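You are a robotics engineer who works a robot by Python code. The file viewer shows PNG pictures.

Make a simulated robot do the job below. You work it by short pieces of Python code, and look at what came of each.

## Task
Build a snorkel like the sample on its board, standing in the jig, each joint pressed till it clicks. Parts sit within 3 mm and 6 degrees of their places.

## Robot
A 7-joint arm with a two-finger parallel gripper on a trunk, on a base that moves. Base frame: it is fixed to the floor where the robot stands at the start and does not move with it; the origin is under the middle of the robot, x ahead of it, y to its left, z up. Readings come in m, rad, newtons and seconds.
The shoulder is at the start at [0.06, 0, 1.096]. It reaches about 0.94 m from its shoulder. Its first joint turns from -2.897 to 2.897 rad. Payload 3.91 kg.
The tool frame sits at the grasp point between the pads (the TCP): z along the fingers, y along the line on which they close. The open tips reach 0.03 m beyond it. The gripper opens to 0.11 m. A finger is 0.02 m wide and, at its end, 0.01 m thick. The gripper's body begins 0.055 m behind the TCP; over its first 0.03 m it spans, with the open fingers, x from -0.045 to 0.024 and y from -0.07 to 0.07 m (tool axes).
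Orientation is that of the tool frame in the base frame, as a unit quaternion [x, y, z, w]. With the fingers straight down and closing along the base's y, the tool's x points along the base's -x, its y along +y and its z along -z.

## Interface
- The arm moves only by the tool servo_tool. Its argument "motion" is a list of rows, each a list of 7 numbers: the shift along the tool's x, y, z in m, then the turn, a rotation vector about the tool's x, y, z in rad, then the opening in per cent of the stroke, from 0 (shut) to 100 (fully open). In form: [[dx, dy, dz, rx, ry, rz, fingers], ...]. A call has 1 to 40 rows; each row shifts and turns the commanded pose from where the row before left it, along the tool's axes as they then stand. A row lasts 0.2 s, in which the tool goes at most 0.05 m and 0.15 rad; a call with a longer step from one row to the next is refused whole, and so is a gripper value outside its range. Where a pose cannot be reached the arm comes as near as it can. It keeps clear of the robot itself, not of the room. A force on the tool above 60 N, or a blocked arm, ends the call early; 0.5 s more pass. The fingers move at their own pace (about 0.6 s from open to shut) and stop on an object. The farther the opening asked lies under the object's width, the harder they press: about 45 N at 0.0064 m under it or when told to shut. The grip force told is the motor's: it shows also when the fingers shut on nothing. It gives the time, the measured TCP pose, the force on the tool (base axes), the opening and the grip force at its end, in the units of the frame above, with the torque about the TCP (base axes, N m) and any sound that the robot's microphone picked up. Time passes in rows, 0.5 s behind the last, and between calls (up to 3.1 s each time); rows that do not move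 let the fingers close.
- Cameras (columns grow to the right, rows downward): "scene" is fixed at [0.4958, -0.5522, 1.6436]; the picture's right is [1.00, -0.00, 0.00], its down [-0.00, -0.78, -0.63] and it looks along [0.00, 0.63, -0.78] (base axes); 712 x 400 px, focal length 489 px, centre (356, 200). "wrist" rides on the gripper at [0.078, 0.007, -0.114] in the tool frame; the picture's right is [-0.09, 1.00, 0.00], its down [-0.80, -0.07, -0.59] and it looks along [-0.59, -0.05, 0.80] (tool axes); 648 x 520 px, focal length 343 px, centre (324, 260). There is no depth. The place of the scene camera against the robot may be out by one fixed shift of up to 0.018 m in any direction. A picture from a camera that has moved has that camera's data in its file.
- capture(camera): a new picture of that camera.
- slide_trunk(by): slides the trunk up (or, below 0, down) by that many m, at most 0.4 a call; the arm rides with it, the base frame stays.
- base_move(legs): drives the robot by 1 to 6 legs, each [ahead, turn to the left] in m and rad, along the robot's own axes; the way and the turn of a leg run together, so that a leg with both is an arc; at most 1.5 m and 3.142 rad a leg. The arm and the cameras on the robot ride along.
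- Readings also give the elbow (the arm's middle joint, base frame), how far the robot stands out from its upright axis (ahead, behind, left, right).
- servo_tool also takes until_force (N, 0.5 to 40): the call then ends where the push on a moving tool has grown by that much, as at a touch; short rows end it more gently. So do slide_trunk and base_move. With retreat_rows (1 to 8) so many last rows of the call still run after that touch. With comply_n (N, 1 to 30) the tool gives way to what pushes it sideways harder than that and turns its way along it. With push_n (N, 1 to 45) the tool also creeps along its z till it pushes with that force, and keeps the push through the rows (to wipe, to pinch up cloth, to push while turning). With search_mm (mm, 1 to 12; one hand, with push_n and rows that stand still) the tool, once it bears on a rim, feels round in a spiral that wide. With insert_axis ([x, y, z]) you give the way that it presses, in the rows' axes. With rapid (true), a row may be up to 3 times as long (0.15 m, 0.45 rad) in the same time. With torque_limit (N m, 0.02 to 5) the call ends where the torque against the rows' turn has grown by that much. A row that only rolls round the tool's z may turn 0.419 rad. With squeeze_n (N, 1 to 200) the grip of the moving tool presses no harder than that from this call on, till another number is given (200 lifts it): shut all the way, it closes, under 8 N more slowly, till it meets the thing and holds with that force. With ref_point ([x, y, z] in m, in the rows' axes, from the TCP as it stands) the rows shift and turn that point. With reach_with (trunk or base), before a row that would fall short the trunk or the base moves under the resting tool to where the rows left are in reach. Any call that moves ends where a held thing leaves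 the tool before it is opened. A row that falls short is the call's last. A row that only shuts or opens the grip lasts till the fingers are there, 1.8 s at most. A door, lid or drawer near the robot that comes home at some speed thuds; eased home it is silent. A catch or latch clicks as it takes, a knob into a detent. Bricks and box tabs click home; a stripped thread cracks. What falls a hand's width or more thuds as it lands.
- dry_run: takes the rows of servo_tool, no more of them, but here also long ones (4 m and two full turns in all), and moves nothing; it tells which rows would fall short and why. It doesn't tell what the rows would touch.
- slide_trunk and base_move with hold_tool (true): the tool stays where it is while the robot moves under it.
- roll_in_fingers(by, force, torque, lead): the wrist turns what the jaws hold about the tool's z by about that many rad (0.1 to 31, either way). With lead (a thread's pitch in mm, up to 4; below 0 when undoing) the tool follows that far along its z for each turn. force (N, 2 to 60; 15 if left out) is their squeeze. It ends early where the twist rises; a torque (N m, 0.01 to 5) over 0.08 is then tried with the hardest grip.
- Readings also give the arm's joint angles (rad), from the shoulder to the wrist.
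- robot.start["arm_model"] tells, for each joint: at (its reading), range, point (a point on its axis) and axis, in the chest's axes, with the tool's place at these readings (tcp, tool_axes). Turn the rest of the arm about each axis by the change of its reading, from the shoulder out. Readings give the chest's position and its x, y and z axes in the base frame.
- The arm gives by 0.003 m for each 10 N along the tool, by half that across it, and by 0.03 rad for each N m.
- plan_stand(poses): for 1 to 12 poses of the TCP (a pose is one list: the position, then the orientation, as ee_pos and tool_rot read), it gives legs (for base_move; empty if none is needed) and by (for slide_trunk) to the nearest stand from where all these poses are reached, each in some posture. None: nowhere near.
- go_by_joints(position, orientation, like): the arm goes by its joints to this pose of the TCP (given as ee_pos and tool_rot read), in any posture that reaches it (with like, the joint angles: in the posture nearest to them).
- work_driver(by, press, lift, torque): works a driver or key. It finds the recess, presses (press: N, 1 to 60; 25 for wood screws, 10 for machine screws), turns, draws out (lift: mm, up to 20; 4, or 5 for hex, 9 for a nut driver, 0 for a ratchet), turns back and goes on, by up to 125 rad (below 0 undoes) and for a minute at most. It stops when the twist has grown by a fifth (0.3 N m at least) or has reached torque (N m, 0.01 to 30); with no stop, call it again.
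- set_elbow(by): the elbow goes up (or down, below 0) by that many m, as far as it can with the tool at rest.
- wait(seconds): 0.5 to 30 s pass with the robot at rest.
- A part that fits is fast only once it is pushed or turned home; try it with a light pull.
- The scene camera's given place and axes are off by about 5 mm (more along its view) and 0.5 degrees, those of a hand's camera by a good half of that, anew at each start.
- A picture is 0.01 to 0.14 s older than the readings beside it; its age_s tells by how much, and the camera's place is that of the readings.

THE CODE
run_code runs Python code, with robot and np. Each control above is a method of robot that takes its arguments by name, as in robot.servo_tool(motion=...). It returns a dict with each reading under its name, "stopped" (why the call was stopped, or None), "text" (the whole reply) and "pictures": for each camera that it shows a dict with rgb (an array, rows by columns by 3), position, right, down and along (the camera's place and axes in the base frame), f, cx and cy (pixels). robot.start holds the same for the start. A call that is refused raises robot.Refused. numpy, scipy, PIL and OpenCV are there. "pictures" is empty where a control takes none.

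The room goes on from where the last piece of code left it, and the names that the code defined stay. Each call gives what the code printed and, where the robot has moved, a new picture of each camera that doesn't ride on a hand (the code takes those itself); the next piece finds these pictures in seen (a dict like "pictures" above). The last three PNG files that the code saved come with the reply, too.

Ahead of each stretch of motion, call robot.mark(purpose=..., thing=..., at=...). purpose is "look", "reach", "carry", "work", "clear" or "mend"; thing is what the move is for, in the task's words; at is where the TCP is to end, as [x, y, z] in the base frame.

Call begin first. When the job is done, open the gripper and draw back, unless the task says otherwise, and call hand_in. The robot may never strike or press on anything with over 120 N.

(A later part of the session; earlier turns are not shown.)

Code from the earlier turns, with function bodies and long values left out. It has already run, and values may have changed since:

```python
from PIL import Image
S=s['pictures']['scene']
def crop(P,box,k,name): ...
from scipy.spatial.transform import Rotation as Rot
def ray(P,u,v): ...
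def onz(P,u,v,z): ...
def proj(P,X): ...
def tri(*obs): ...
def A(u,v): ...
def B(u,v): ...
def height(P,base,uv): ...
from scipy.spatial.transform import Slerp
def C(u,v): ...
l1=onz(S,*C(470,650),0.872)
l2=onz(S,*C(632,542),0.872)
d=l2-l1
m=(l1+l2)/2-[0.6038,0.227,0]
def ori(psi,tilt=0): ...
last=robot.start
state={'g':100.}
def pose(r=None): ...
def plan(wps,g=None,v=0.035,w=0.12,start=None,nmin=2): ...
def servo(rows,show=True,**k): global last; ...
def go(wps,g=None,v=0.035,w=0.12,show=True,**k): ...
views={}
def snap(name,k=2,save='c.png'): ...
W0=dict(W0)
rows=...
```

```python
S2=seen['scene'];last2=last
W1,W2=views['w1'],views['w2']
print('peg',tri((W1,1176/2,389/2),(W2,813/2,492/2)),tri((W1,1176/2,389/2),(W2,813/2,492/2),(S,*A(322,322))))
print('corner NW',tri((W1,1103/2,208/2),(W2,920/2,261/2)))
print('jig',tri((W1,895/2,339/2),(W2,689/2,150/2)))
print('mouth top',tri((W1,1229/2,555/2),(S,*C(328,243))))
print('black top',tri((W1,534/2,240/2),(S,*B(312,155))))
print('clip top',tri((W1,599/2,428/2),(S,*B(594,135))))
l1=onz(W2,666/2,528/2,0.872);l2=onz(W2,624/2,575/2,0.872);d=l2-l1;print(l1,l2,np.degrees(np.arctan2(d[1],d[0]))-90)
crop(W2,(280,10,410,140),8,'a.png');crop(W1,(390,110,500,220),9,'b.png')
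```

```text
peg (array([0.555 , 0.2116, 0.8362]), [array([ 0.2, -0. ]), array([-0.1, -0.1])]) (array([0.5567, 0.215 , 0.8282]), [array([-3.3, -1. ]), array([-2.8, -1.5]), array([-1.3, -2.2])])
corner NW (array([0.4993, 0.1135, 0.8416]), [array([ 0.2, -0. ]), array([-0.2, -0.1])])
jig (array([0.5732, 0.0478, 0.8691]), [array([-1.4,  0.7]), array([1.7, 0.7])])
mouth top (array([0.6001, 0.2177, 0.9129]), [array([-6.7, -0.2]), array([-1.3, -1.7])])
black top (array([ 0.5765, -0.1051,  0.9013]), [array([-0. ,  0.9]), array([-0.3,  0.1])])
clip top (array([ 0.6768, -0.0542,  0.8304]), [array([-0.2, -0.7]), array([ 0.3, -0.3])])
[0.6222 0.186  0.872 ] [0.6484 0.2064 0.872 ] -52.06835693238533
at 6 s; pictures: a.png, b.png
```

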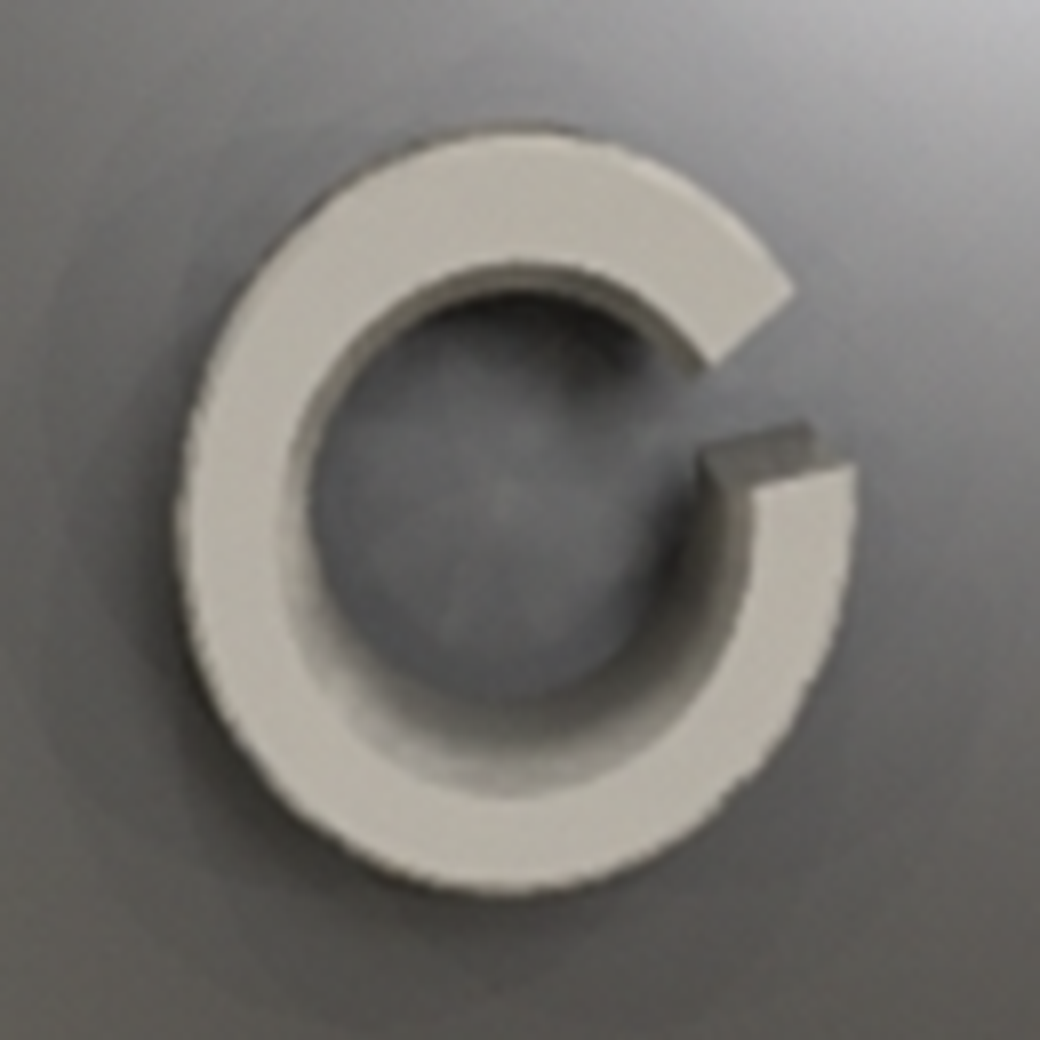

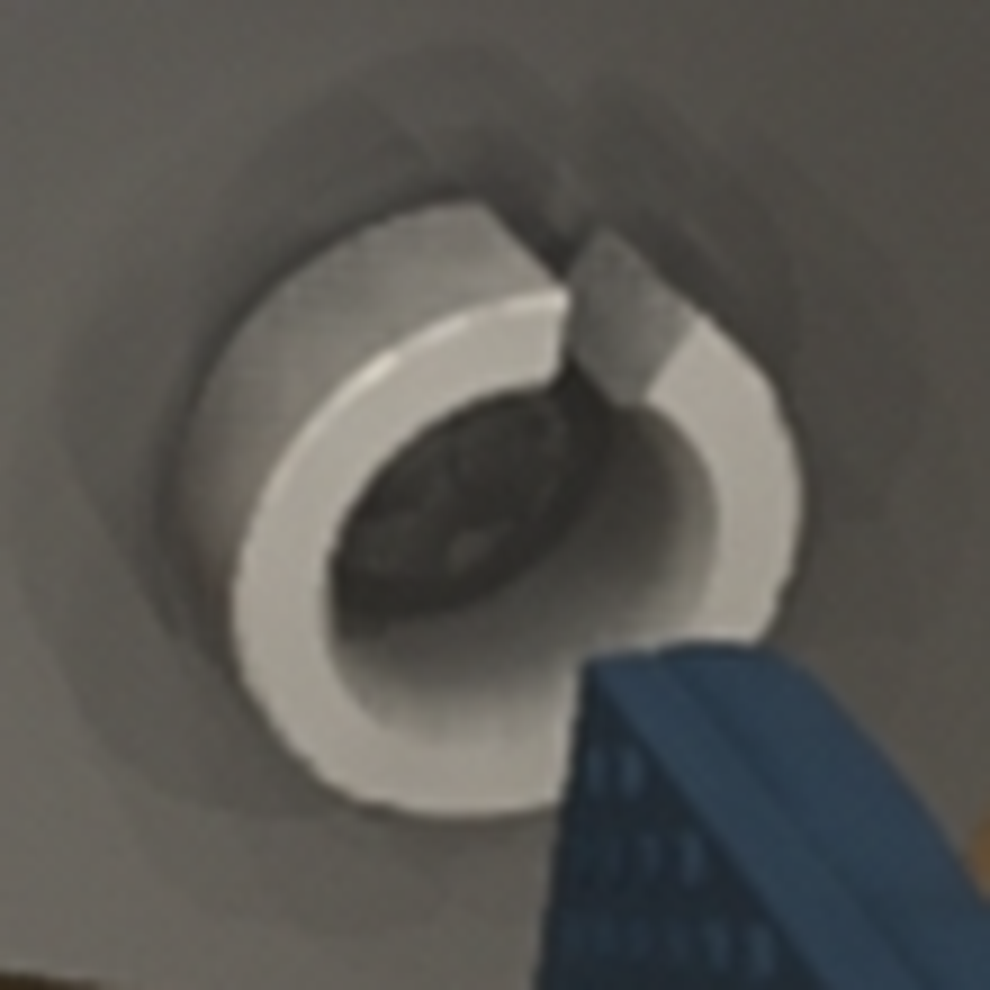

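```python
go([([0.598,0.221,0.962],ori(308))],g=70)
P=snap('w3');crop(P,(230,60,430,260),5,'a.png')
```

```text
clock: 8.4
ee_pos: [0.5978, 0.2208, 0.9634]
tool_rot: [0.9, -0.437, -0.001, 0.001]
force: [0.7, -0.4, 0.6]
ft_torque: [0.01, 0.0, 0.0]
grip_width: 0.077
gripper_force: 0.0
joint angles: [-0.394, 0.731, -0.009, 1.497, 0.009, 0.915, -1.855]
elbow: [0.3223, 0.1082, 1.3544]
joints allow a turn about the tool's z of: [5.585, -1.745]
trunk travel left (down, up): [-0.541, 0.069]
robot x, y, heading: [0.0008, -0.0023, 0.001]
stands out: [0.664, 0.25, 0.274, 0.258]
chest position: [-0.0001, 0.0003, 1.0957]
chest axes: [[1.0, 0.0, 0.0], [0.0, 1.0, -0.0002], [0.0, 0.0002, 1.0]]
at 8 s; pictures: scene, c.png, a.png
```

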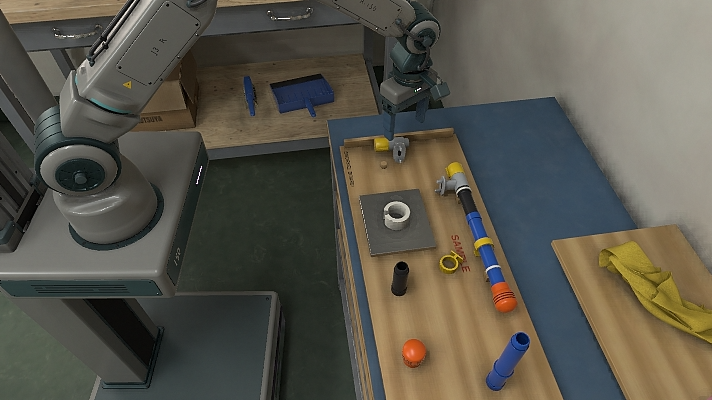

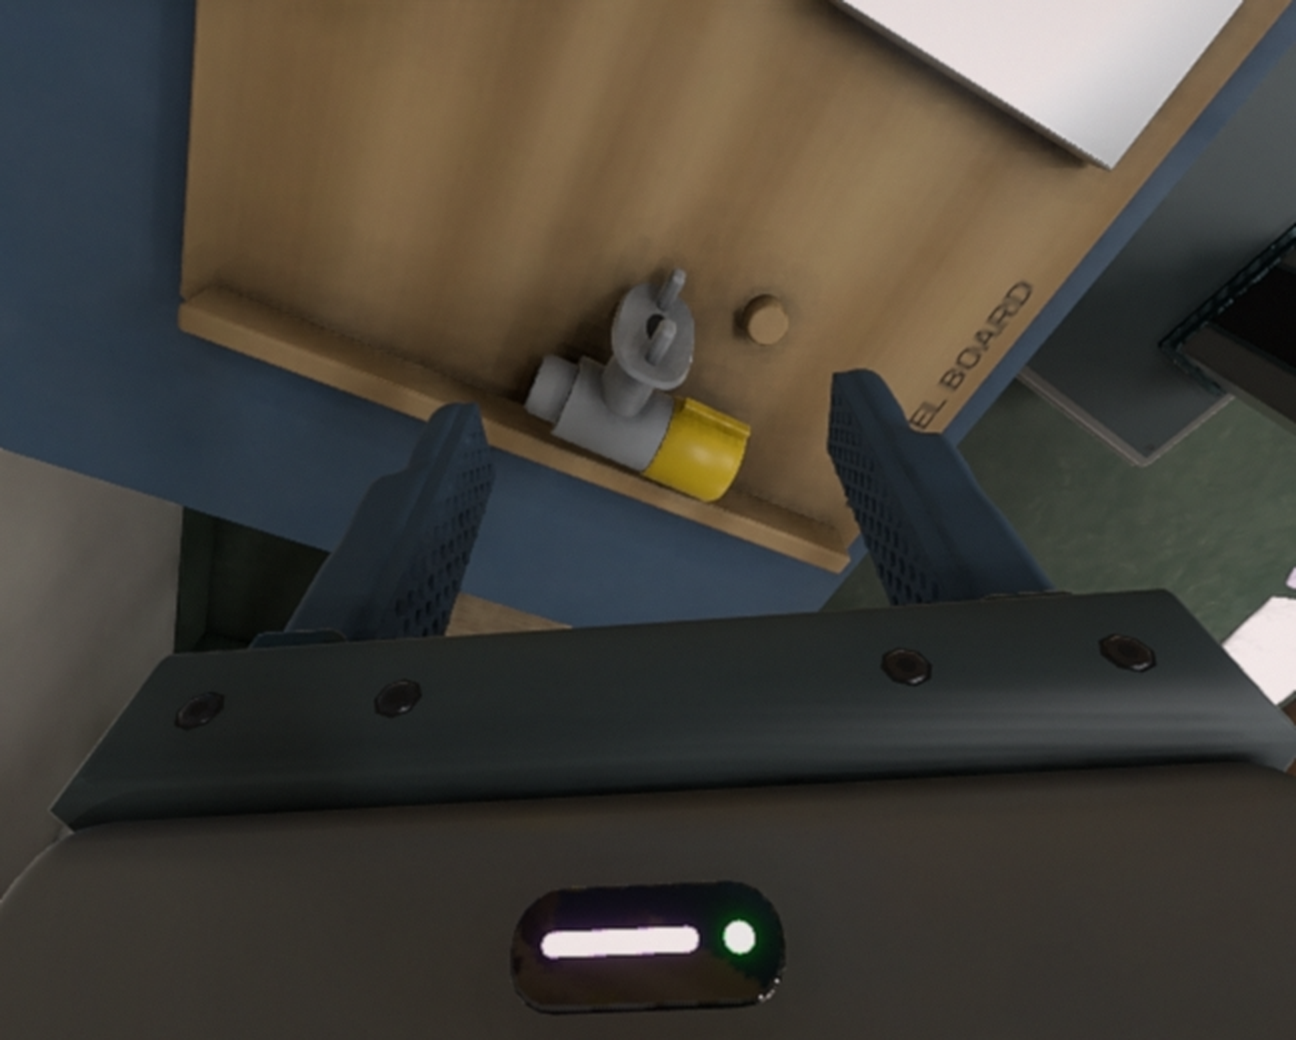

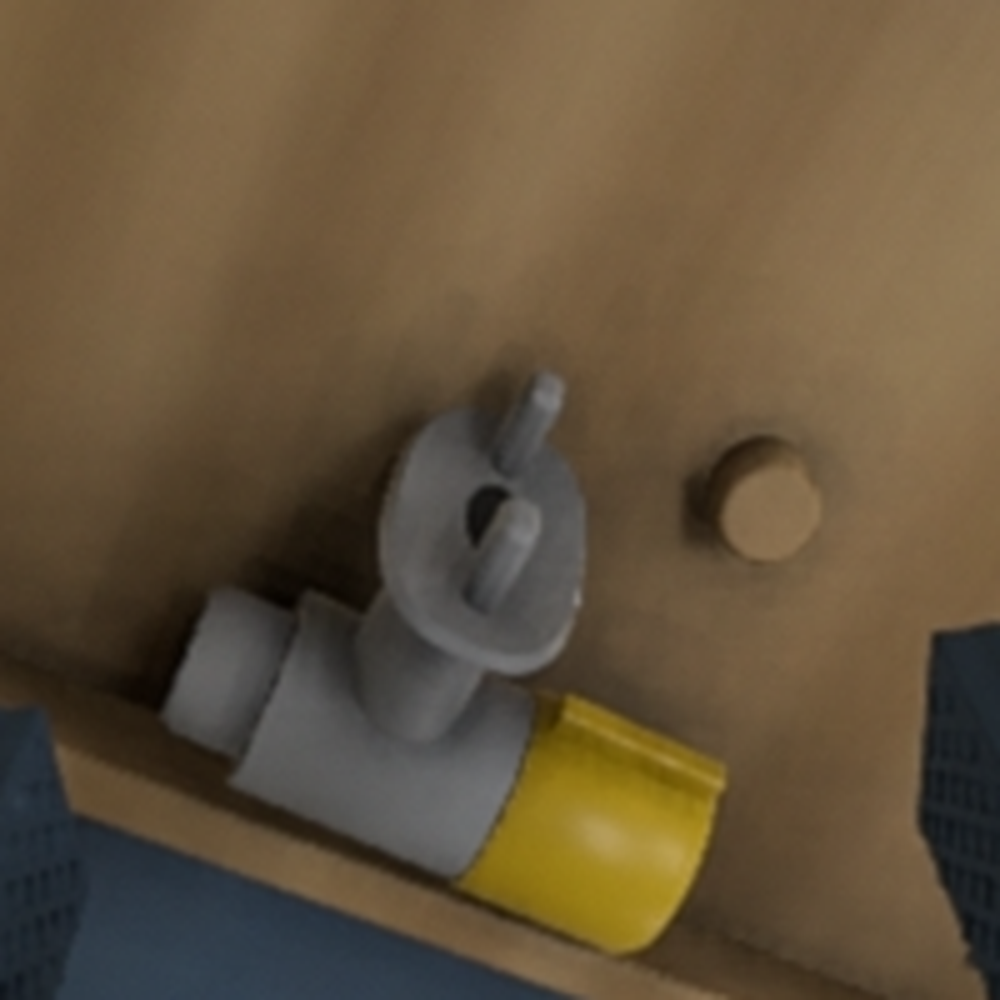

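```python
from PIL import ImageDraw
S3=seen['scene'];last3=last;W3=views['w3']
views['s']=S
def montage(items,name,r=10,k=14,cols=5):
    n=len(items);sz=2*r*k;im=Image.new('RGB',(cols*sz,((n+cols-1)//cols)*sz))
    for i,(lab,P,u,v) in enumerate(items):
        src=Image.fromarray(P['rgb']);t=src.transform((sz,sz),Image.AFFINE,(1/k,0,u-r,0,1/k,v-r),Image.BICUBIC)
        d=ImageDraw.Draw(t);c=sz/2
        for a,b in[((c-30,c),(c-6,c)),((c+6,c),(c+30,c)),((c,c-30),(c,c-6)),((c,c+6),(c,c+30))]: d.line([a,b],fill=(255,0,0))
        d.text((3,3),lab,fill=(255,255,0));d.rectangle([0,0,sz-1,sz-1],outline=(0,0,0))
        im.paste(t,((i%cols)*sz,(i//cols)*sz))
    im.save(name)
obs={
('NW','w0'):(440+822/6,200+298/6),('NW','w1'):(551.8,104.2),('NW','w2'):(460,130.5),('NW','w3'):(555.5,84),('NW','s'):A(180,515),
('NE','w2'):(309,197.5),('NE','s'):A(535,475),('SE','w1'):(343.5,209),('SE','s'):A(637,820),('SW','w1'):(380.5,63.5),('SW','s'):A(248,866),('SW','w0'):(440+203/6,200+410/6),
('peg','w0'):(440+1117/6,200+442/6),('peg','w1'):(588,194.5),('peg','w2'):(406.5,246),('peg','w3'):(230+768/5,60+512/5),('peg','s'):A(322,322),
('n1','w1'):(390+570/9,110+291/9),('n1','w2'):(280+796/8,10+290/8),
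('n2','w1'):(390+558/9,110+380/9),('n2','w2'):(280+713/8,10+366/8),
('n3','w1'):(390+645/9,110+398/9),('n3','w2'):(280+750/8,10+490/8),
('n4','w1'):(390+698/9,110+318/9),('n4','w2'):(280+856/8,10+464/8),
}
montage([(f'{a} {b}',views[b],*uv) for (a,b),uv in obs.items()],'a.png')
crop(S3,(360,120,430,180),16,'b.png')
print(robot.capture(camera='wrist')['text'])
```

```text
taken
at 8 s; pictures: a.png, b.png
```

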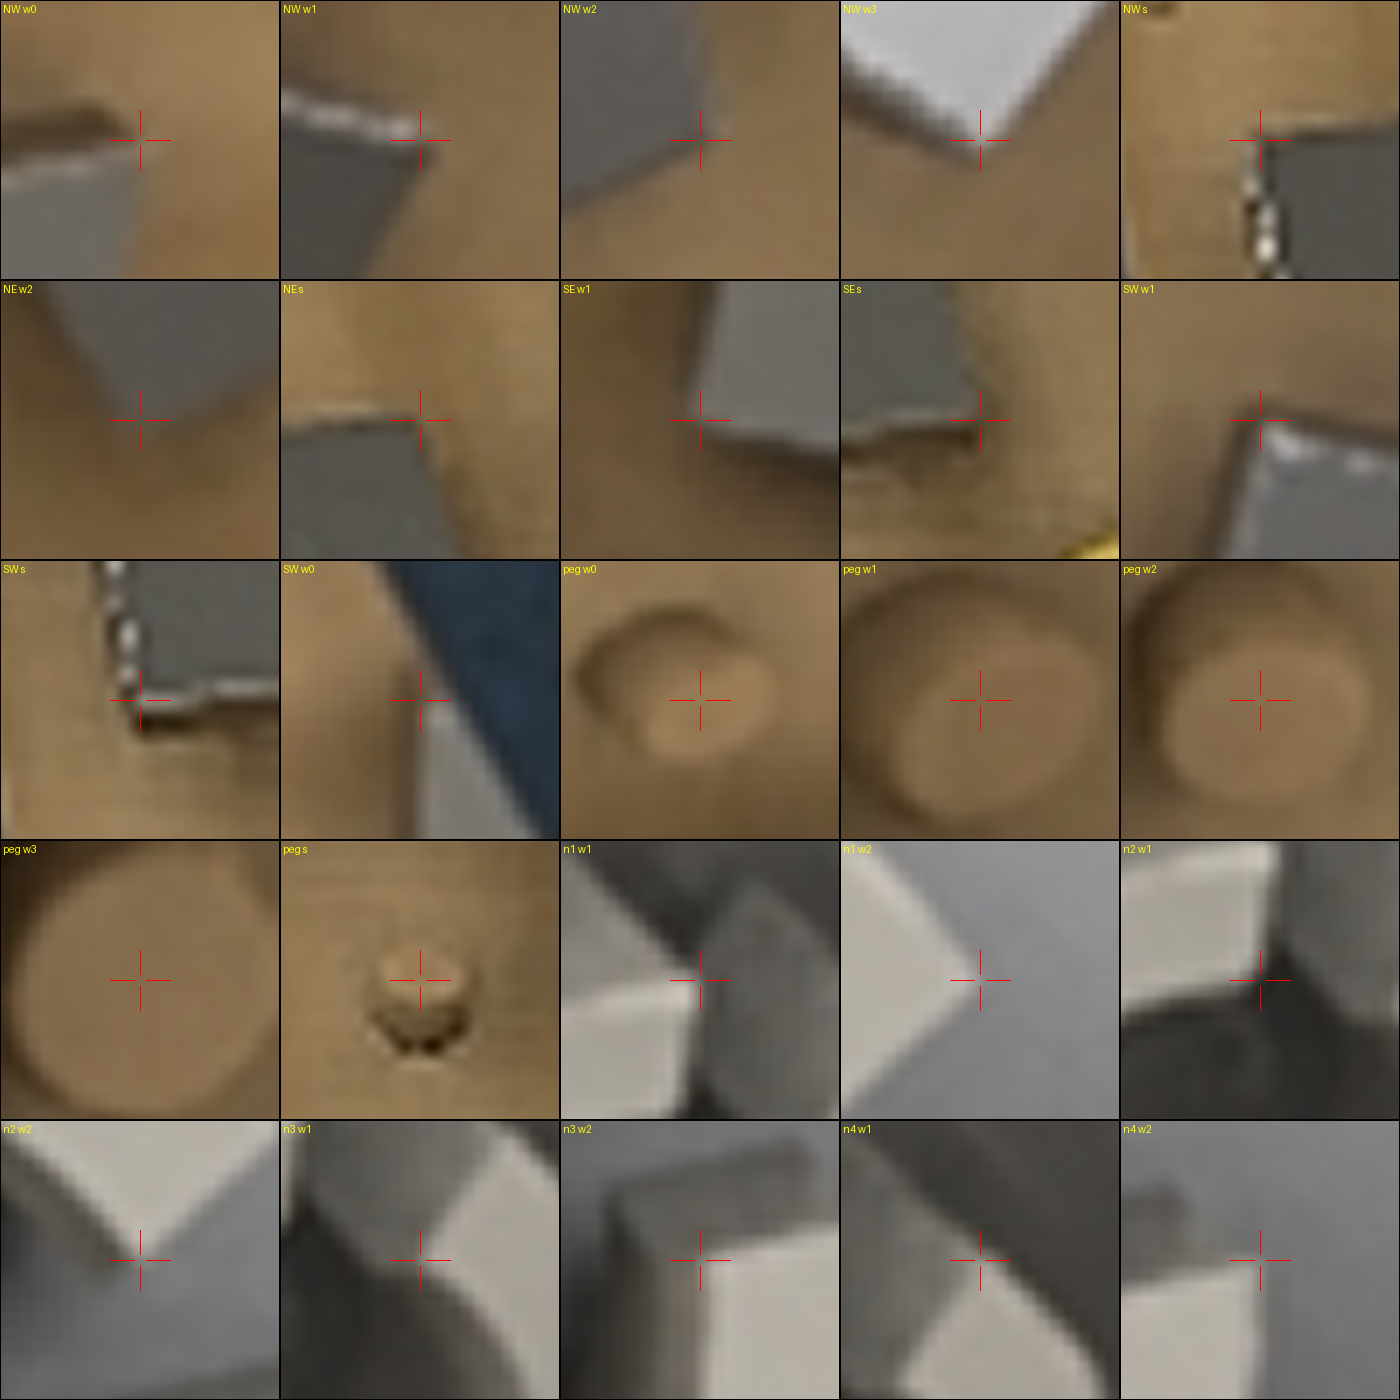

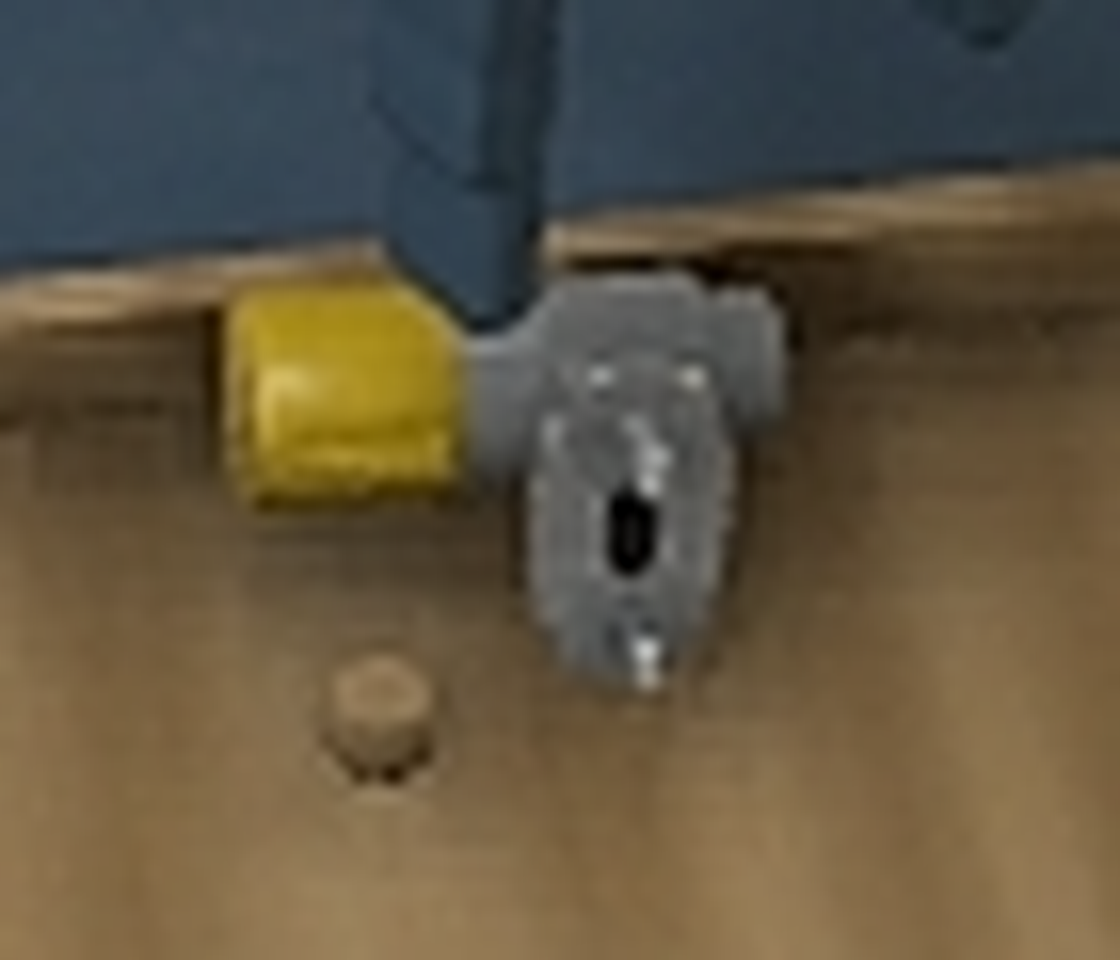

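```python
for k in ['w0','w1','w2','w3']:
    P=views[k];p,R=P['tcp'];print(k,R.inv().apply(P['position']-p),R.inv().apply(P['right']),R.inv().apply(P['down']),R.inv().apply(P['along']))
def bright(P,g=0.6):
    Q=dict(P);Q['rgb']=(255*(P['rgb']/255.)**g).astype(np.uint8);return Q
it=[]
for k,wd in [('w1',0.1099),('w2',0.1099),('w3',0.077)]:
    P=views[k];p,R=P['tcp']
    for sy in(-1,1):
        for sx in(1,-1):
            uv=proj(P,p+R.apply([sx*0.01,sy*wd/2,0.03]));it.append((f'{k} {sx} {sy} {uv.round(1)}',bright(P),*uv))
montage(it,'a.png',r=16,k=11,cols=4)
```

```text
w0 [ 0.0789  0.0069 -0.1132] [-0.0905  0.9959  0.0021] [-0.8004 -0.0715 -0.5952] [-0.5926 -0.0556  0.8036]
w1 [ 0.0778  0.0056 -0.1125] [-0.0866  0.9962  0.0015] [-0.801  -0.0687 -0.5946] [-0.5923 -0.0527  0.804 ]
w2 [ 0.0784  0.0062 -0.1143] [-0.0879  0.9961 -0.001 ] [-0.8026 -0.0713 -0.5923] [-0.5901 -0.0513  0.8057]
w3 [ 0.0785  0.007  -0.1127] [-0.0875  0.9961 -0.0008] [-0.8017 -0.0709 -0.5935] [-0.5913 -0.0513  0.8048]
at 8 s; pictures: a.png
```

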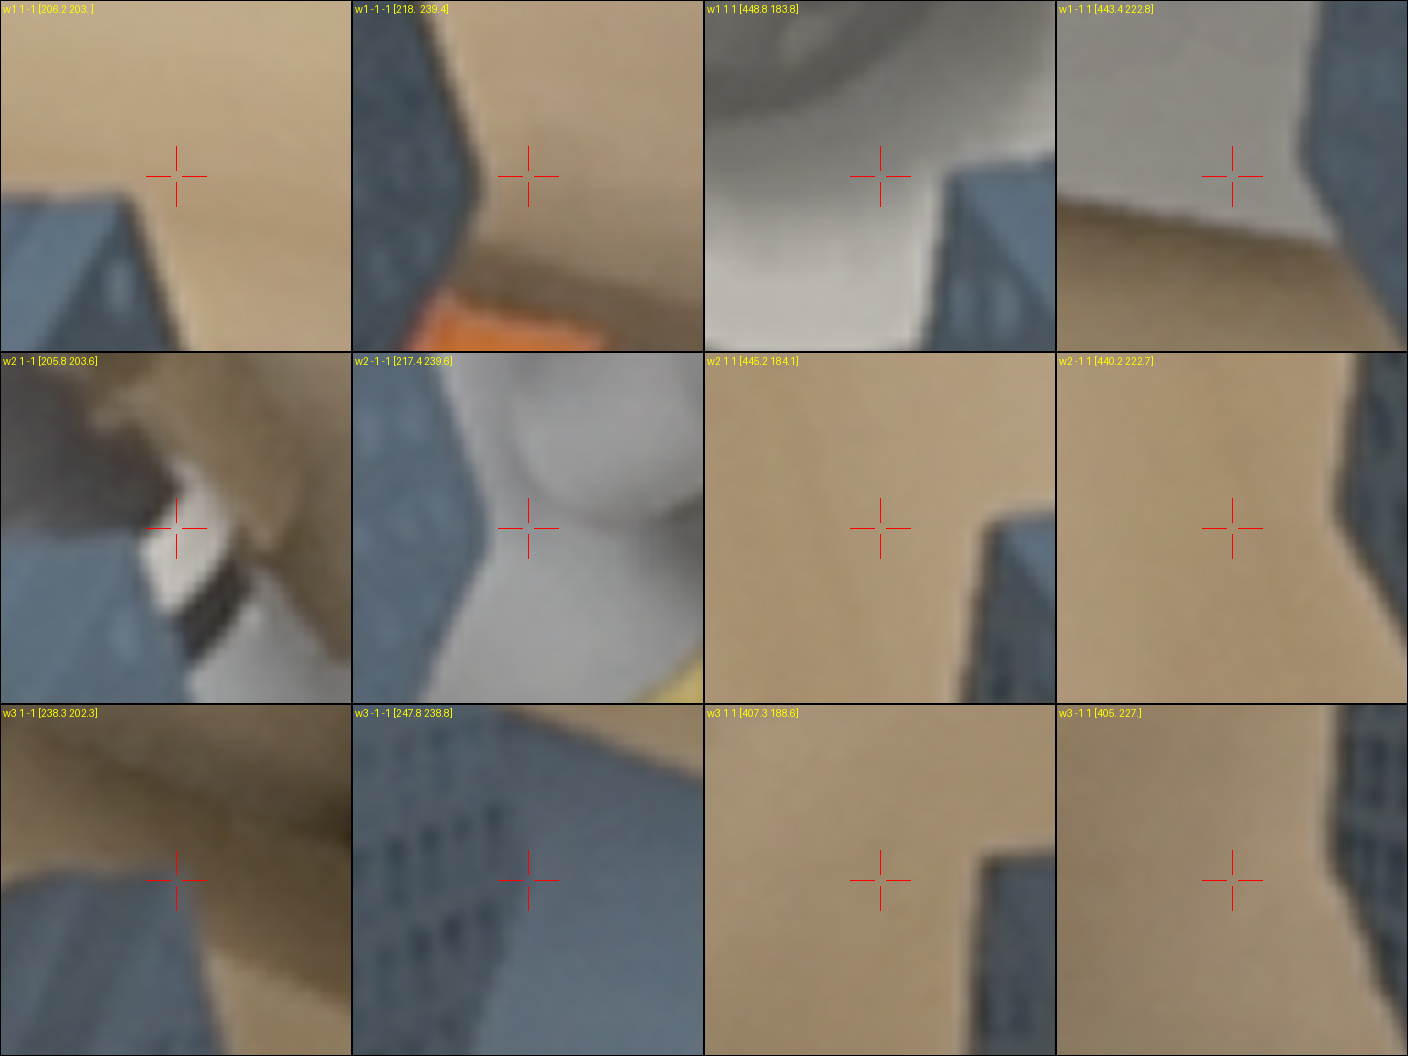

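```python
from scipy.optimize import least_squares
def adj(k,dx,dy): u,v=obs[k];obs[k]=(u+dx/14,v+dy/14)
adj(('NW','w0'),10,0);adj(('NW','w1'),15,0);adj(('NW','w2'),15,0);adj(('NW','w3'),3,12);adj(('NW','s'),-12,-5);adj(('NE','w2'),-3,15);adj(('NE','s'),0,-7);adj(('SE','w1'),-10,8);adj(('SE','s'),10,0);adj(('SW','s'),-5,8)
adj(('peg','w0'),7,5);adj(('peg','w1'),20,25);adj(('peg','w2'),5,20);adj(('peg','w3'),5,10);adj(('peg','s'),3,-3)
obs[('blk','w1')]=(267,120);obs[('blk','s')]=B(312,155);obs[('clip','w1')]=(299.7,214);obs[('clip','s')]=(430+267/14,225+527/14)
fing=[((1,-1,0.1099),(202.0,204.6)),((-1,-1,0.1099),(213.9,240.6)),((1,1,0.1099),(454.9,183.3)),((-1,1,0.1099),(449.3,221.6)),((1,-1,0.077),(239.4,201.1)),((1,1,0.077),(416.5,186.3)),((-1,1,0.077),(413.6,225.4))]
mp0=np.array([0.0784,0.0065,-0.1135]);M=np.array([[-0.088,0.9961,0],[-0.8017,-0.0707,-0.5937],[-0.5915,-0.0525,0.8046]]).T
mR0=Rot.from_matrix(M)
def camR(P): return Rot.from_matrix(np.stack([P['right'],P['down'],P['along']],1))
def prj(c,R,f,k1,cx,cy,X):
    q=R.inv().apply(np.asarray(X,float)-c);n=q[...,:2]/q[...,2:];n=n*(1+k1*(n**2).sum(-1,keepdims=True));return n*f+[cx,cy]
def bundle(free_f=False,verbose=True):
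    names=sorted({a for a,b in obs});vs=sorted({b for a,b in obs if b[0]=='w'})
    X0=[]
    for n in names:
        o=[(views[b],*uv) for (a,b),uv in obs.items() if a==n];X0.append(tri(*o)[0] if len(o)>1 else onz(*o[0],0.83))
    x0=np.concatenate([np.zeros(18),np.zeros(6*len(vs)),np.ravel(X0)])
    def unpack(x):
        cams={}
        for i,k in enumerate(vs):
            P=views[k];e=x[18+6*i:24+6*i];R=camR(P);c=P['position']+R.apply(x[0:3])+e[:3];R=Rot.from_rotvec(e[3:])*R*Rot.from_rotvec(x[3:6]);cams[k]=(c,R,343.2*(1+x[12]),x[13],324,260)
        cams['s']=(S['position']+x[6:9],camR(S)*Rot.from_rotvec(x[9:12]),488.8,0,356,200)
        return cams,dict(zip(names,x[18+6*len(vs):].reshape(-1,3)))
    def res(x,det=False):
        cams,X=unpack(x);r=[];d={}
        for (a,b),uv in obs.items(): e=prj(*cams[b],X[a])-uv;d[a,b]=e;r+=list(e/0.4)
        c=mp0+mR0.apply(x[:3]);R=mR0*Rot.from_rotvec(x[3:6])
        for (sx,sy,wd),uv in fing: e=prj(c,R,343.2*(1+x[12]),x[13],324,260,[sx*(0.01+x[16]),sy*(wd/2+x[14]),0.03+x[15]])-uv;d[sx,sy,wd]=e;r+=list(e/0.6)
        r+=list(x[:3]/0.0025)+list(x[3:6]/0.005)+list(x[6:9]/0.010)+list(x[9:12]/0.009)+[x[12]/(0.02 if free_f else 1e-5),x[13]/(0.05 if free_f else 1e-5),x[14]/0.001,x[15]/0.002,x[16]/0.001,x[17]]
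        for i in range(len(vs)): e=x[18+6*i:24+6*i];r+=list(e[:3]/0.0005)+list(e[3:]/0.0015)
        for grp in groups:
            z=np.array([X[n][2] for n in grp]);r+=list((z-z.mean())/0.0002)
        return d if det else np.array(r)
    o=least_squares(res,x0,x_scale=0.001);cams,X=unpack(o.x)
    if verbose:
        sd=np.sqrt(np.diag(np.linalg.pinv(o.jac.T@o.jac)))
        print('cost',o.cost,'\nwrist',o.x[:6],sd[:6],'\nscene',o.x[6:12],'\nmisc',o.x[12:17],sd[12:17])
        for i,k in enumerate(vs): print(k,o.x[18+6*i:24+6*i])
        for i,n in enumerate(names): print(n,X[n],sd[18+6*len(vs)+3*i:][:3])
        print({k:e.round(1).tolist() for k,e in res(o.x,True).items() if np.abs(e).max()>0.7})
    return o.x,cams,X
groups=[['NW','NE','SE','SW'],['n1','n2','n3','n4']]
xb,cams,X=bundle();xb2,cams2,X2=bundle(True)
```

```text
cost 12.915816505620956 
wrist [-0.0016  0.0004  0.0035 -0.0007  0.0003  0.0032] [0.0004 0.001  0.0015 0.0032 0.0023 0.0017] 
scene [-0.0028  0.006  -0.0048  0.0072  0.0012  0.0016] 
misc [ 0.     -0.      0.0009 -0.0018 -0.0003] [0.     0.     0.0004 0.0016 0.0001]
w0 [ 0.0002 -0.0001  0.0001 -0.0005 -0.0009 -0.0006]
w1 [-0.0003  0.0003  0.0003  0.0015  0.0007  0.0005]
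w2 [ 0.     -0.0006 -0.0002 -0.0016 -0.0002  0.0001]
w3 [ 0.0001  0.0003 -0.0002  0.0007 -0.0003 -0.0005]
NE [0.6295 0.1326 0.8438] [0.0006 0.0008 0.002 ]
NW [0.5017 0.1132 0.8438] [0.0006 0.0006 0.002 ]
SE [ 0.6521 -0.0157  0.8438] [0.0008 0.0008 0.002 ]
SW [ 0.5233 -0.035   0.8437] [0.0006 0.0006 0.002 ]
blk [ 0.5732 -0.1037  0.9161] [0.0008 0.0007 0.0026]
clip [ 0.6699 -0.055   0.8469] [0.0013 0.0009 0.0028]
n1 [0.5523 0.0389 0.8724] [0.0005 0.0006 0.0021]
n2 [0.5593 0.0419 0.8724] [0.0005 0.0007 0.0021]
n3 [0.5583 0.0507 0.8724] [0.0005 0.0007 0.0021]
n4 [0.5504 0.0513 0.8724] [0.0005 0.0007 0.0021]
peg [0.5577 0.2081 0.8424] [0.0005 0.0007 0.0023]
{(1, -1, 0.077): [-1.0, 0.3]}
cost 12.904430695064752 
wrist [-0.0016  0.0004  0.0034 -0.0007  0.0005  0.0032] [0.0006 0.0011 0.0018 0.0032 0.0034 0.0018] 
scene [-0.0028  0.006  -0.0048  0.0072  0.0012  0.0014] 
misc [ 0.0009 -0.0005  0.0009 -0.0017 -0.0003] [0.0073 0.0042 0.0004 0.0016 0.0001]
w0 [ 0.0002 -0.0001  0.0001 -0.0005 -0.0009 -0.0005]
w1 [-0.0003  0.0003  0.0003  0.0015  0.0007  0.0005]
w2 [ 0.     -0.0006 -0.0002 -0.0016 -0.0002  0.0002]
w3 [ 0.0001  0.0003 -0.0002  0.0007 -0.0003 -0.0005]
NE [0.6294 0.1326 0.8437] [0.0007 0.0008 0.0021]
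NW [0.5017 0.1132 0.8437] [0.0006 0.0006 0.002 ]
SE [ 0.6521 -0.0157  0.8437] [0.0009 0.0009 0.0021]
SW [ 0.5233 -0.035   0.8437] [0.0007 0.0007 0.0021]
blk [ 0.5732 -0.1037  0.9161] [0.0008 0.0007 0.0026]
clip [ 0.6699 -0.055   0.8468] [0.0013 0.0011 0.0029]
n1 [0.5523 0.0389 0.8724] [0.0005 0.0007 0.0021]
n2 [0.5593 0.0419 0.8724] [0.0005 0.0007 0.0021]
n3 [0.5583 0.0507 0.8724] [0.0005 0.0007 0.0021]
n4 [0.5504 0.0513 0.8724] [0.0005 0.0007 0.0021]
peg [0.5577 0.2081 0.8423] [0.0005 0.0008 0.0024]
{(1, -1, 0.077): [-1.0, 0.3]}
at 8 s; pictures: none, as the robot has not moved
```

```python
def fromcam(P,c,R):
    Q=dict(P);m=R.as_matrix();Q.update(position=np.array(c),right=m[:,0],down=m[:,1],along=m[:,2]);return Q
def cal(P):
    if P['f']>400: return fromcam(P,*cams['s'][:2])
    R=camR(P);return fromcam(P,P['position']+R.apply(xb[:3]),R*Rot.from_rotvec(xb[3:6]))
V={k:fromcam(views[k],*cams[k][:2]) for k in cams};V['s3']=cal(S3)
def gridcrop(P,box,k,name,curves=(),step=10,g=1.0):
    P=bright(P,g);im=Image.fromarray(P['rgb']).transform(((box[2]-box[0])*k,(box[3]-box[1])*k),Image.AFFINE,(1/k,0,box[0],0,1/k,box[1]),Image.BICUBIC);d=ImageDraw.Draw(im)
    for u in range(-(-box[0]//step)*step,box[2],step): d.line([((u-box[0])*k,0),((u-box[0])*k,8)],fill='white');d.text(((u-box[0])*k+2,8),str(u),fill='white')
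    for v in range(-(-box[1]//step)*step,box[3],step): d.line([(0,(v-box[1])*k),(8,(v-box[1])*k)],fill='white');d.text((10,(v-box[1])*k-4),str(v),fill='white')
    for c in curves:
        col='red'
        if isinstance(c,tuple): c,col=c
        uv=(proj(P,c)-box[:2])*k;d.line([tuple(x) for x in uv],fill=col,width=1)
    im.save(name)
def circ(c,a,r,n=48):
    a=np.array(a,float);a/=np.linalg.norm(a);e=np.cross(a,[0.3,0.5,0.81]);e/=np.linalg.norm(e);f=np.cross(a,e);t=np.linspace(0,2*np.pi,n)[:,None];return np.array(c)+r*(np.cos(t)*e+np.sin(t)*f)
def D3(u,v): return (230+u/5,60+v/5)
def E3(u,v): return (360+u/16,120+v/16)
print('lug top',tri((V['w3'],*D3(520,512)),(V['s3'],*E3(650,460))))
print('lug low',tri((V['w3'],*D3(548,383)),(V['s3'],*E3(648,670))))
print('hole',tri((V['w3'],*D3(490,517)),(V['s3'],*E3(630,532))))
print('key end',tri((V['w3'],*D3(722,770)),(V['s3'],*E3(250,480))))
print('key start',tri((V['w3'],*D3(568,703)),(V['s3'],*E3(448,460))))
print('rail W',tri((V['w3'],843/2,572/2),(V['s'],*A(85,176))),tri((V['w3'],850/2,560/2),(V['s'],*A(87,188))))
print('rail E',tri((V['w3'],180/2,330/2),(V['s'],*A(738,107))),tri((V['w3'],183/2,308/2),(V['s'],*A(742,119))))
print('board edge E',tri((V['w3'],183/2,297/2),(V['s'],*A(753,138))))
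gridcrop(V['w3'],(250,125,390,265),9,'a.png',g=0.7);gridcrop(V['w1'],(535,210,640,300),11,'b.png',g=0.7);gridcrop(V['w3'],(70,120,450,300),4,'c.png',g=0.7,step=20)
```

```text
lug top (array([0.5942, 0.2167, 0.8784]), [array([1.2, 2.4]), array([0.6, 0.4])])
lug low (array([0.5945, 0.2093, 0.8458]), [array([0., 0.]), array([0., 0.])])
hole (array([0.5927, 0.2254, 0.8563]), [array([0.4, 0.9]), array([0.2, 0.1])])
key end (array([0.5406, 0.2417, 0.8495]), [array([0.5, 1.8]), array([0.4, 0.4])])
key start (array([0.568, 0.243, 0.853]), [array([0.2, 0.6]), array([0.1, 0.1])])
rail W (array([0.4682, 0.2718, 0.8549]), [array([0. , 0.5]), array([0.1, 0.2])]) (array([0.4691, 0.2661, 0.8537]), [array([0.1, 0.8]), array([0.1, 0.3])])
rail E (array([0.7238, 0.3122, 0.8533]), [array([-0.1, -0. ]), array([-0.,  0.])]) (array([0.7235, 0.302 , 0.8563]), [array([-0.3, -0. ]), array([-0.1,  0. ])])
board edge E (array([0.7312, 0.3097, 0.8389]), [array([-0.9, -0.1]), array([-0.2,  0.1])])
at 8 s; pictures: a.png, b.png, c.png
```

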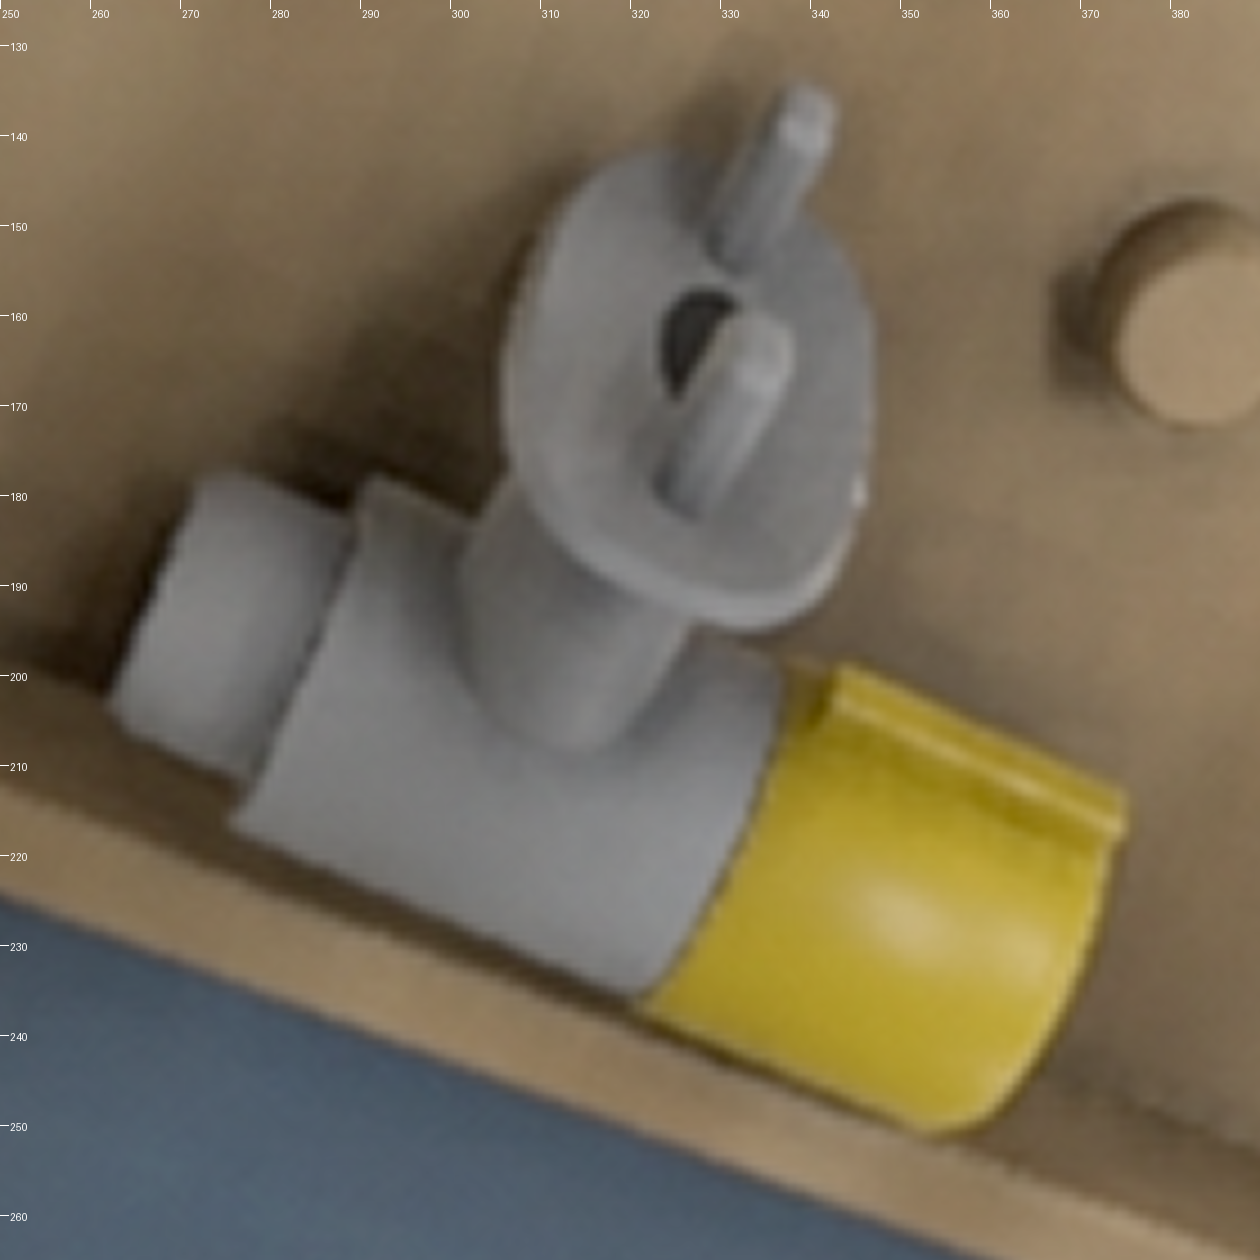

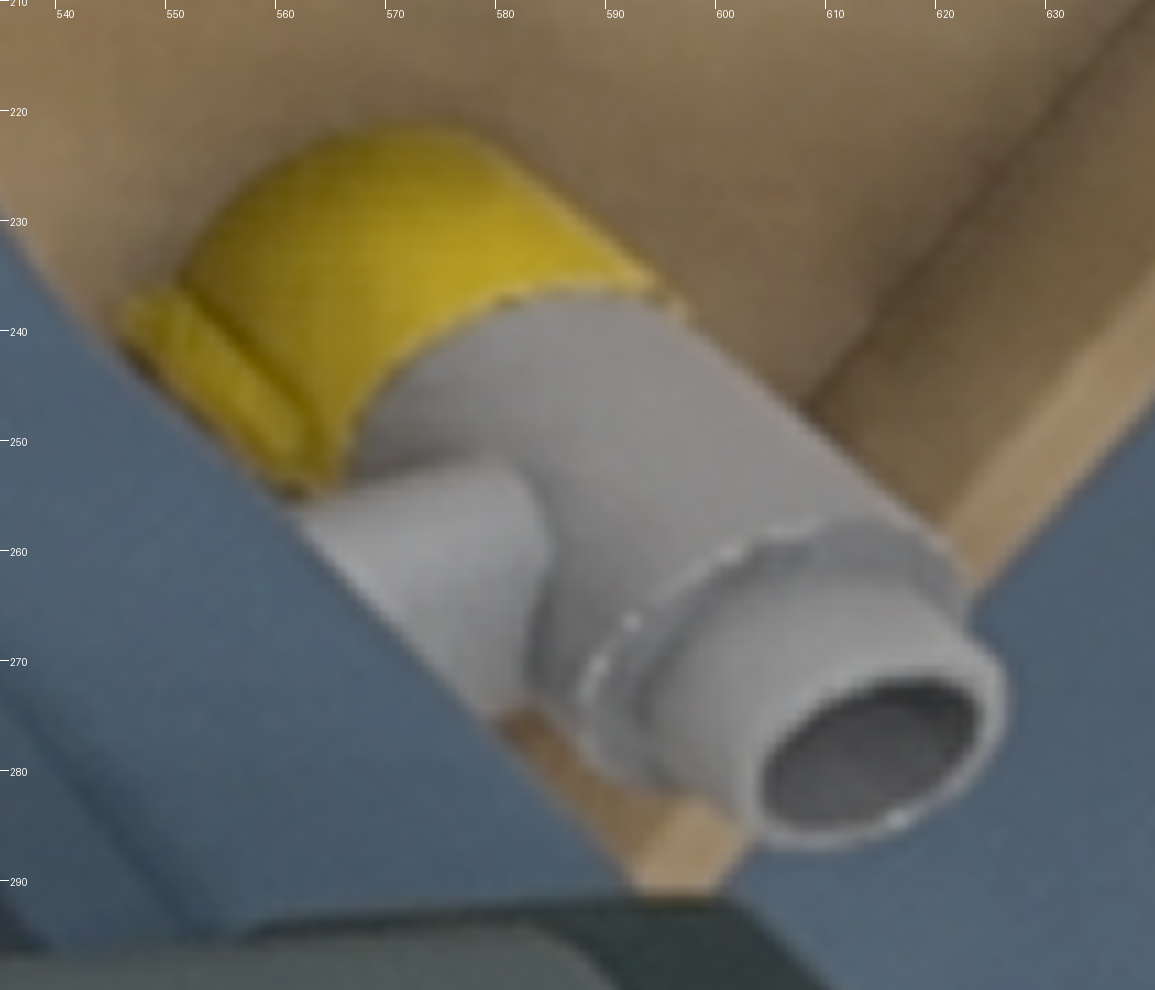

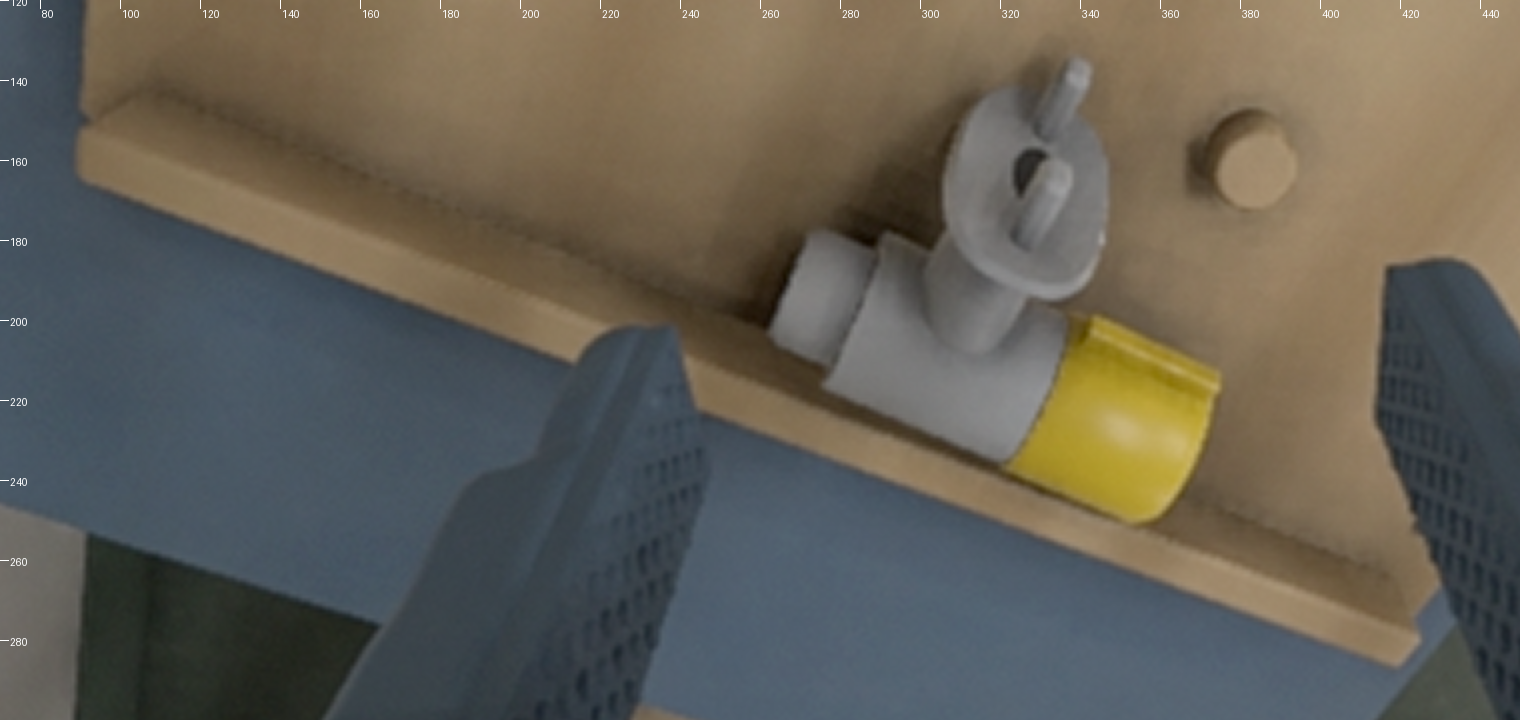

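```python
def e_sil(P,uv,o,a,r):
    c,d=ray(P,*uv);n=np.cross(d,a);n/=np.linalg.norm(n);return (abs((o-c)@n)-r)*P['f']/np.linalg.norm(o+a*0.04-c)
def e_circ(P,uv,o,a,r):
    q=proj(P,circ(o,a,r,120));s=q[1:]-q[:-1];t=np.clip(((np.array(uv)-q[:-1])*s).sum(1)/(s*s).sum(1),0,1);return np.linalg.norm(q[:-1]+s*t[:,None]-uv,axis=1).min()
def a9(p): return (250+p[0]/9,125+p[1]/9)
def b11(p): return (535+p[0]/11,210+p[1]/11)
def dirv(az,el): return np.array([np.cos(az)*np.cos(el),np.sin(az)*np.cos(el),np.sin(el)])
def mres(x):
    o=x[:3];a=dirv(x[3],x[4]);rc,rb,rs,Lc,L1,L=x[5:11];o2=x[11:14];up=np.array([0,0,1.]);r=[];P=V['w3']
    r+=[e_sil(P,a9(p),o,a,rb) for p in [(230,826),(400,897),(620,990),(378,475),(460,513),(720,640),(770,662)]]
    r+=[e_sil(P,a9(p),o,a,rc) for p in [(640,1012),(800,1077),(920,1128),(790,660)]]
    r+=[e_sil(P,a9(p),o,a,rs) for p in [(125,728),(240,782),(245,470),(345,513)]]
    r+=[e_circ(P,a9(p),o+a*L,a,rs-0.001) for p in [(108,705),(150,600),(200,485)]]
    r+=[e_circ(P,a9(p),o+a*L1,a,rb) for p in [(232,822),(290,700),(345,560),(372,478)]]
    r+=[e_circ(P,a9(p),o+a*Lc,a,rb) for p in [(645,990),(720,890),(770,770),(785,690)]]
    r+=[e_circ(P,a9(p),o,a,rc-0.0005) for p in [(960,1127),(1030,1070),(1090,950),(1110,860)]]
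    P=V['s3']
    r+=[e_sil(P,E3(*p),o,a,rc) for p in [(270,287),(370,283)]]+[e_sil(P,E3(*p),o,a,rb) for p in [(600,277),(680,273),(490,483)]]+[e_sil(P,E3(*p),o,a,rs) for p in [(740,288),(760,428)]]
    r+=[e_circ(P,E3(783,350),o+a*L,a,rs),e_circ(P,E3(228,380),o,a,rc)]
    P=V['w1']
    r+=[e_sil(P,b11(p),o2,up,rc) for p in [(520,165),(640,260)]]+[e_sil(P,b11(p),o2,up,rb) for p in [(750,370),(900,505),(560,725)]]
    r+=[e_circ(P,b11(p),o2,up,rc-0.0005) for p in [(190,260),(270,170),(400,124)]]+[e_circ(P,b11(p),o2+up*Lc,up,rb) for p in [(360,430),(440,338),(580,290)]]
    r+=[e_circ(P,b11(p),o2+up*L1,up,rb) for p in [(585,690),(635,620),(735,550),(860,518)]]+[e_circ(P,b11(p),o2+up*L,up,rs-0.001) for p in [(1007,700),(950,790),(820,848)]]
    P=V['s']
    r+=[e_circ(P,C(*p),o2,up,rc) for p in [(200,670),(280,716)]]+[e_sil(P,C(175,600),o2,up,rc),e_sil(P,C(207,400),o2,up,rb)]+list(proj(P,o2+up*L)-C(328,243))
    P=V['w2'];r+=[e_circ(P,(730/2,513/2),o2,up,rc),e_sil(P,(766/2,555/2),o2,up,rc)]
    r+=[(o[2]-rc-o2[2])/0.001]
    return np.array(r)
o=least_squares(mres,[0.538,0.258,0.85,0.1,0,0.017,0.016,0.012,0.032,0.068,0.08,0.6,0.22,0.833],x_scale=0.001,loss='soft_l1');print(o.x,np.degrees(o.x[3:5]),o.fun.round(1));mx=o.x
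mo=mx[:3];ma=dirv(*mx[3:5]);rc,rb,rs,Lc,L1,Lm=mx[5:11]
rail0=np.array([0.4691,0.2661,0.854]);rn=np.array([-np.sin(np.radians(8.6)),np.cos(np.radians(8.6)),0])
for uv in [(92.5,152),(200,190),(400,270),(425,279.5)]: p=onz(V['w3'],*uv,0.854);print('rail in',p,(p-rail0)@rn)
for s_ in(0,L1,Lm): print(s_,mo+ma*s_,(rail0-mo-ma*s_)@rn)
cur=[circ(mo,ma,rc),circ(mo+ma*Lc,ma,rc),circ(mo+ma*L1,ma,rb),circ(mo+ma*L1,ma,rs),circ(mo+ma*Lm,ma,rs)]
gridcrop(V['w3'],(250,125,390,265),7,'a.png',cur,g=0.7);gridcrop(V['s3'],(360,120,430,180),14,'b.png',cur,g=0.7)
```

```text
[ 0.5401  0.258   0.8502  0.1145 -0.0118  0.0157  0.0149  0.0111  0.0295  0.0653  0.077   0.6022  0.2259  0.8339] [ 6.5605 -0.6758] [-0.  -0.1 -0.1  0.2  0.2 -0.5 -0.4  0.2 -0.1 -0.1 -0.3 -0.1  0.4  0.1  0.3  0.4  0.1  0.   0.1  0.5  0.6  0.1  0.3  0.1  0.1  0.   0.3  0.7  0.6
  0.5  0.2 -0.  -0.3 -0.4 -0.4  0.  -0.9  0.7  0.4  0.2  0.4  0.2 -0.2  0.2  0.4  0.4  0.3  0.1  0.2  0.1  0.7  0.4  0.4  0.4  0.5  0.5  0.4  0.6
  0.4  0.5 -0.   0.3  0.2  1.8  0.6  0.5]
rail in [0.7239 0.3017 0.854 ] -0.0028903091302707865
rail in [0.6564 0.2895 0.854 ] -0.004879839803554694
rail in [0.4944 0.2685 0.854 ] -0.0013978099866091844
rail in [0.4703 0.2649 0.854 ] -0.0013254358247033558
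0 [0.5401 0.258  0.8502] 0.01861675414924077
0.06533930327331096 [0.605  0.2655 0.8494] 0.020941885327902462
0.076958224342711 [0.6165 0.2668 0.8492] 0.021355350337283825
at 8 s; pictures: a.png, b.png
```

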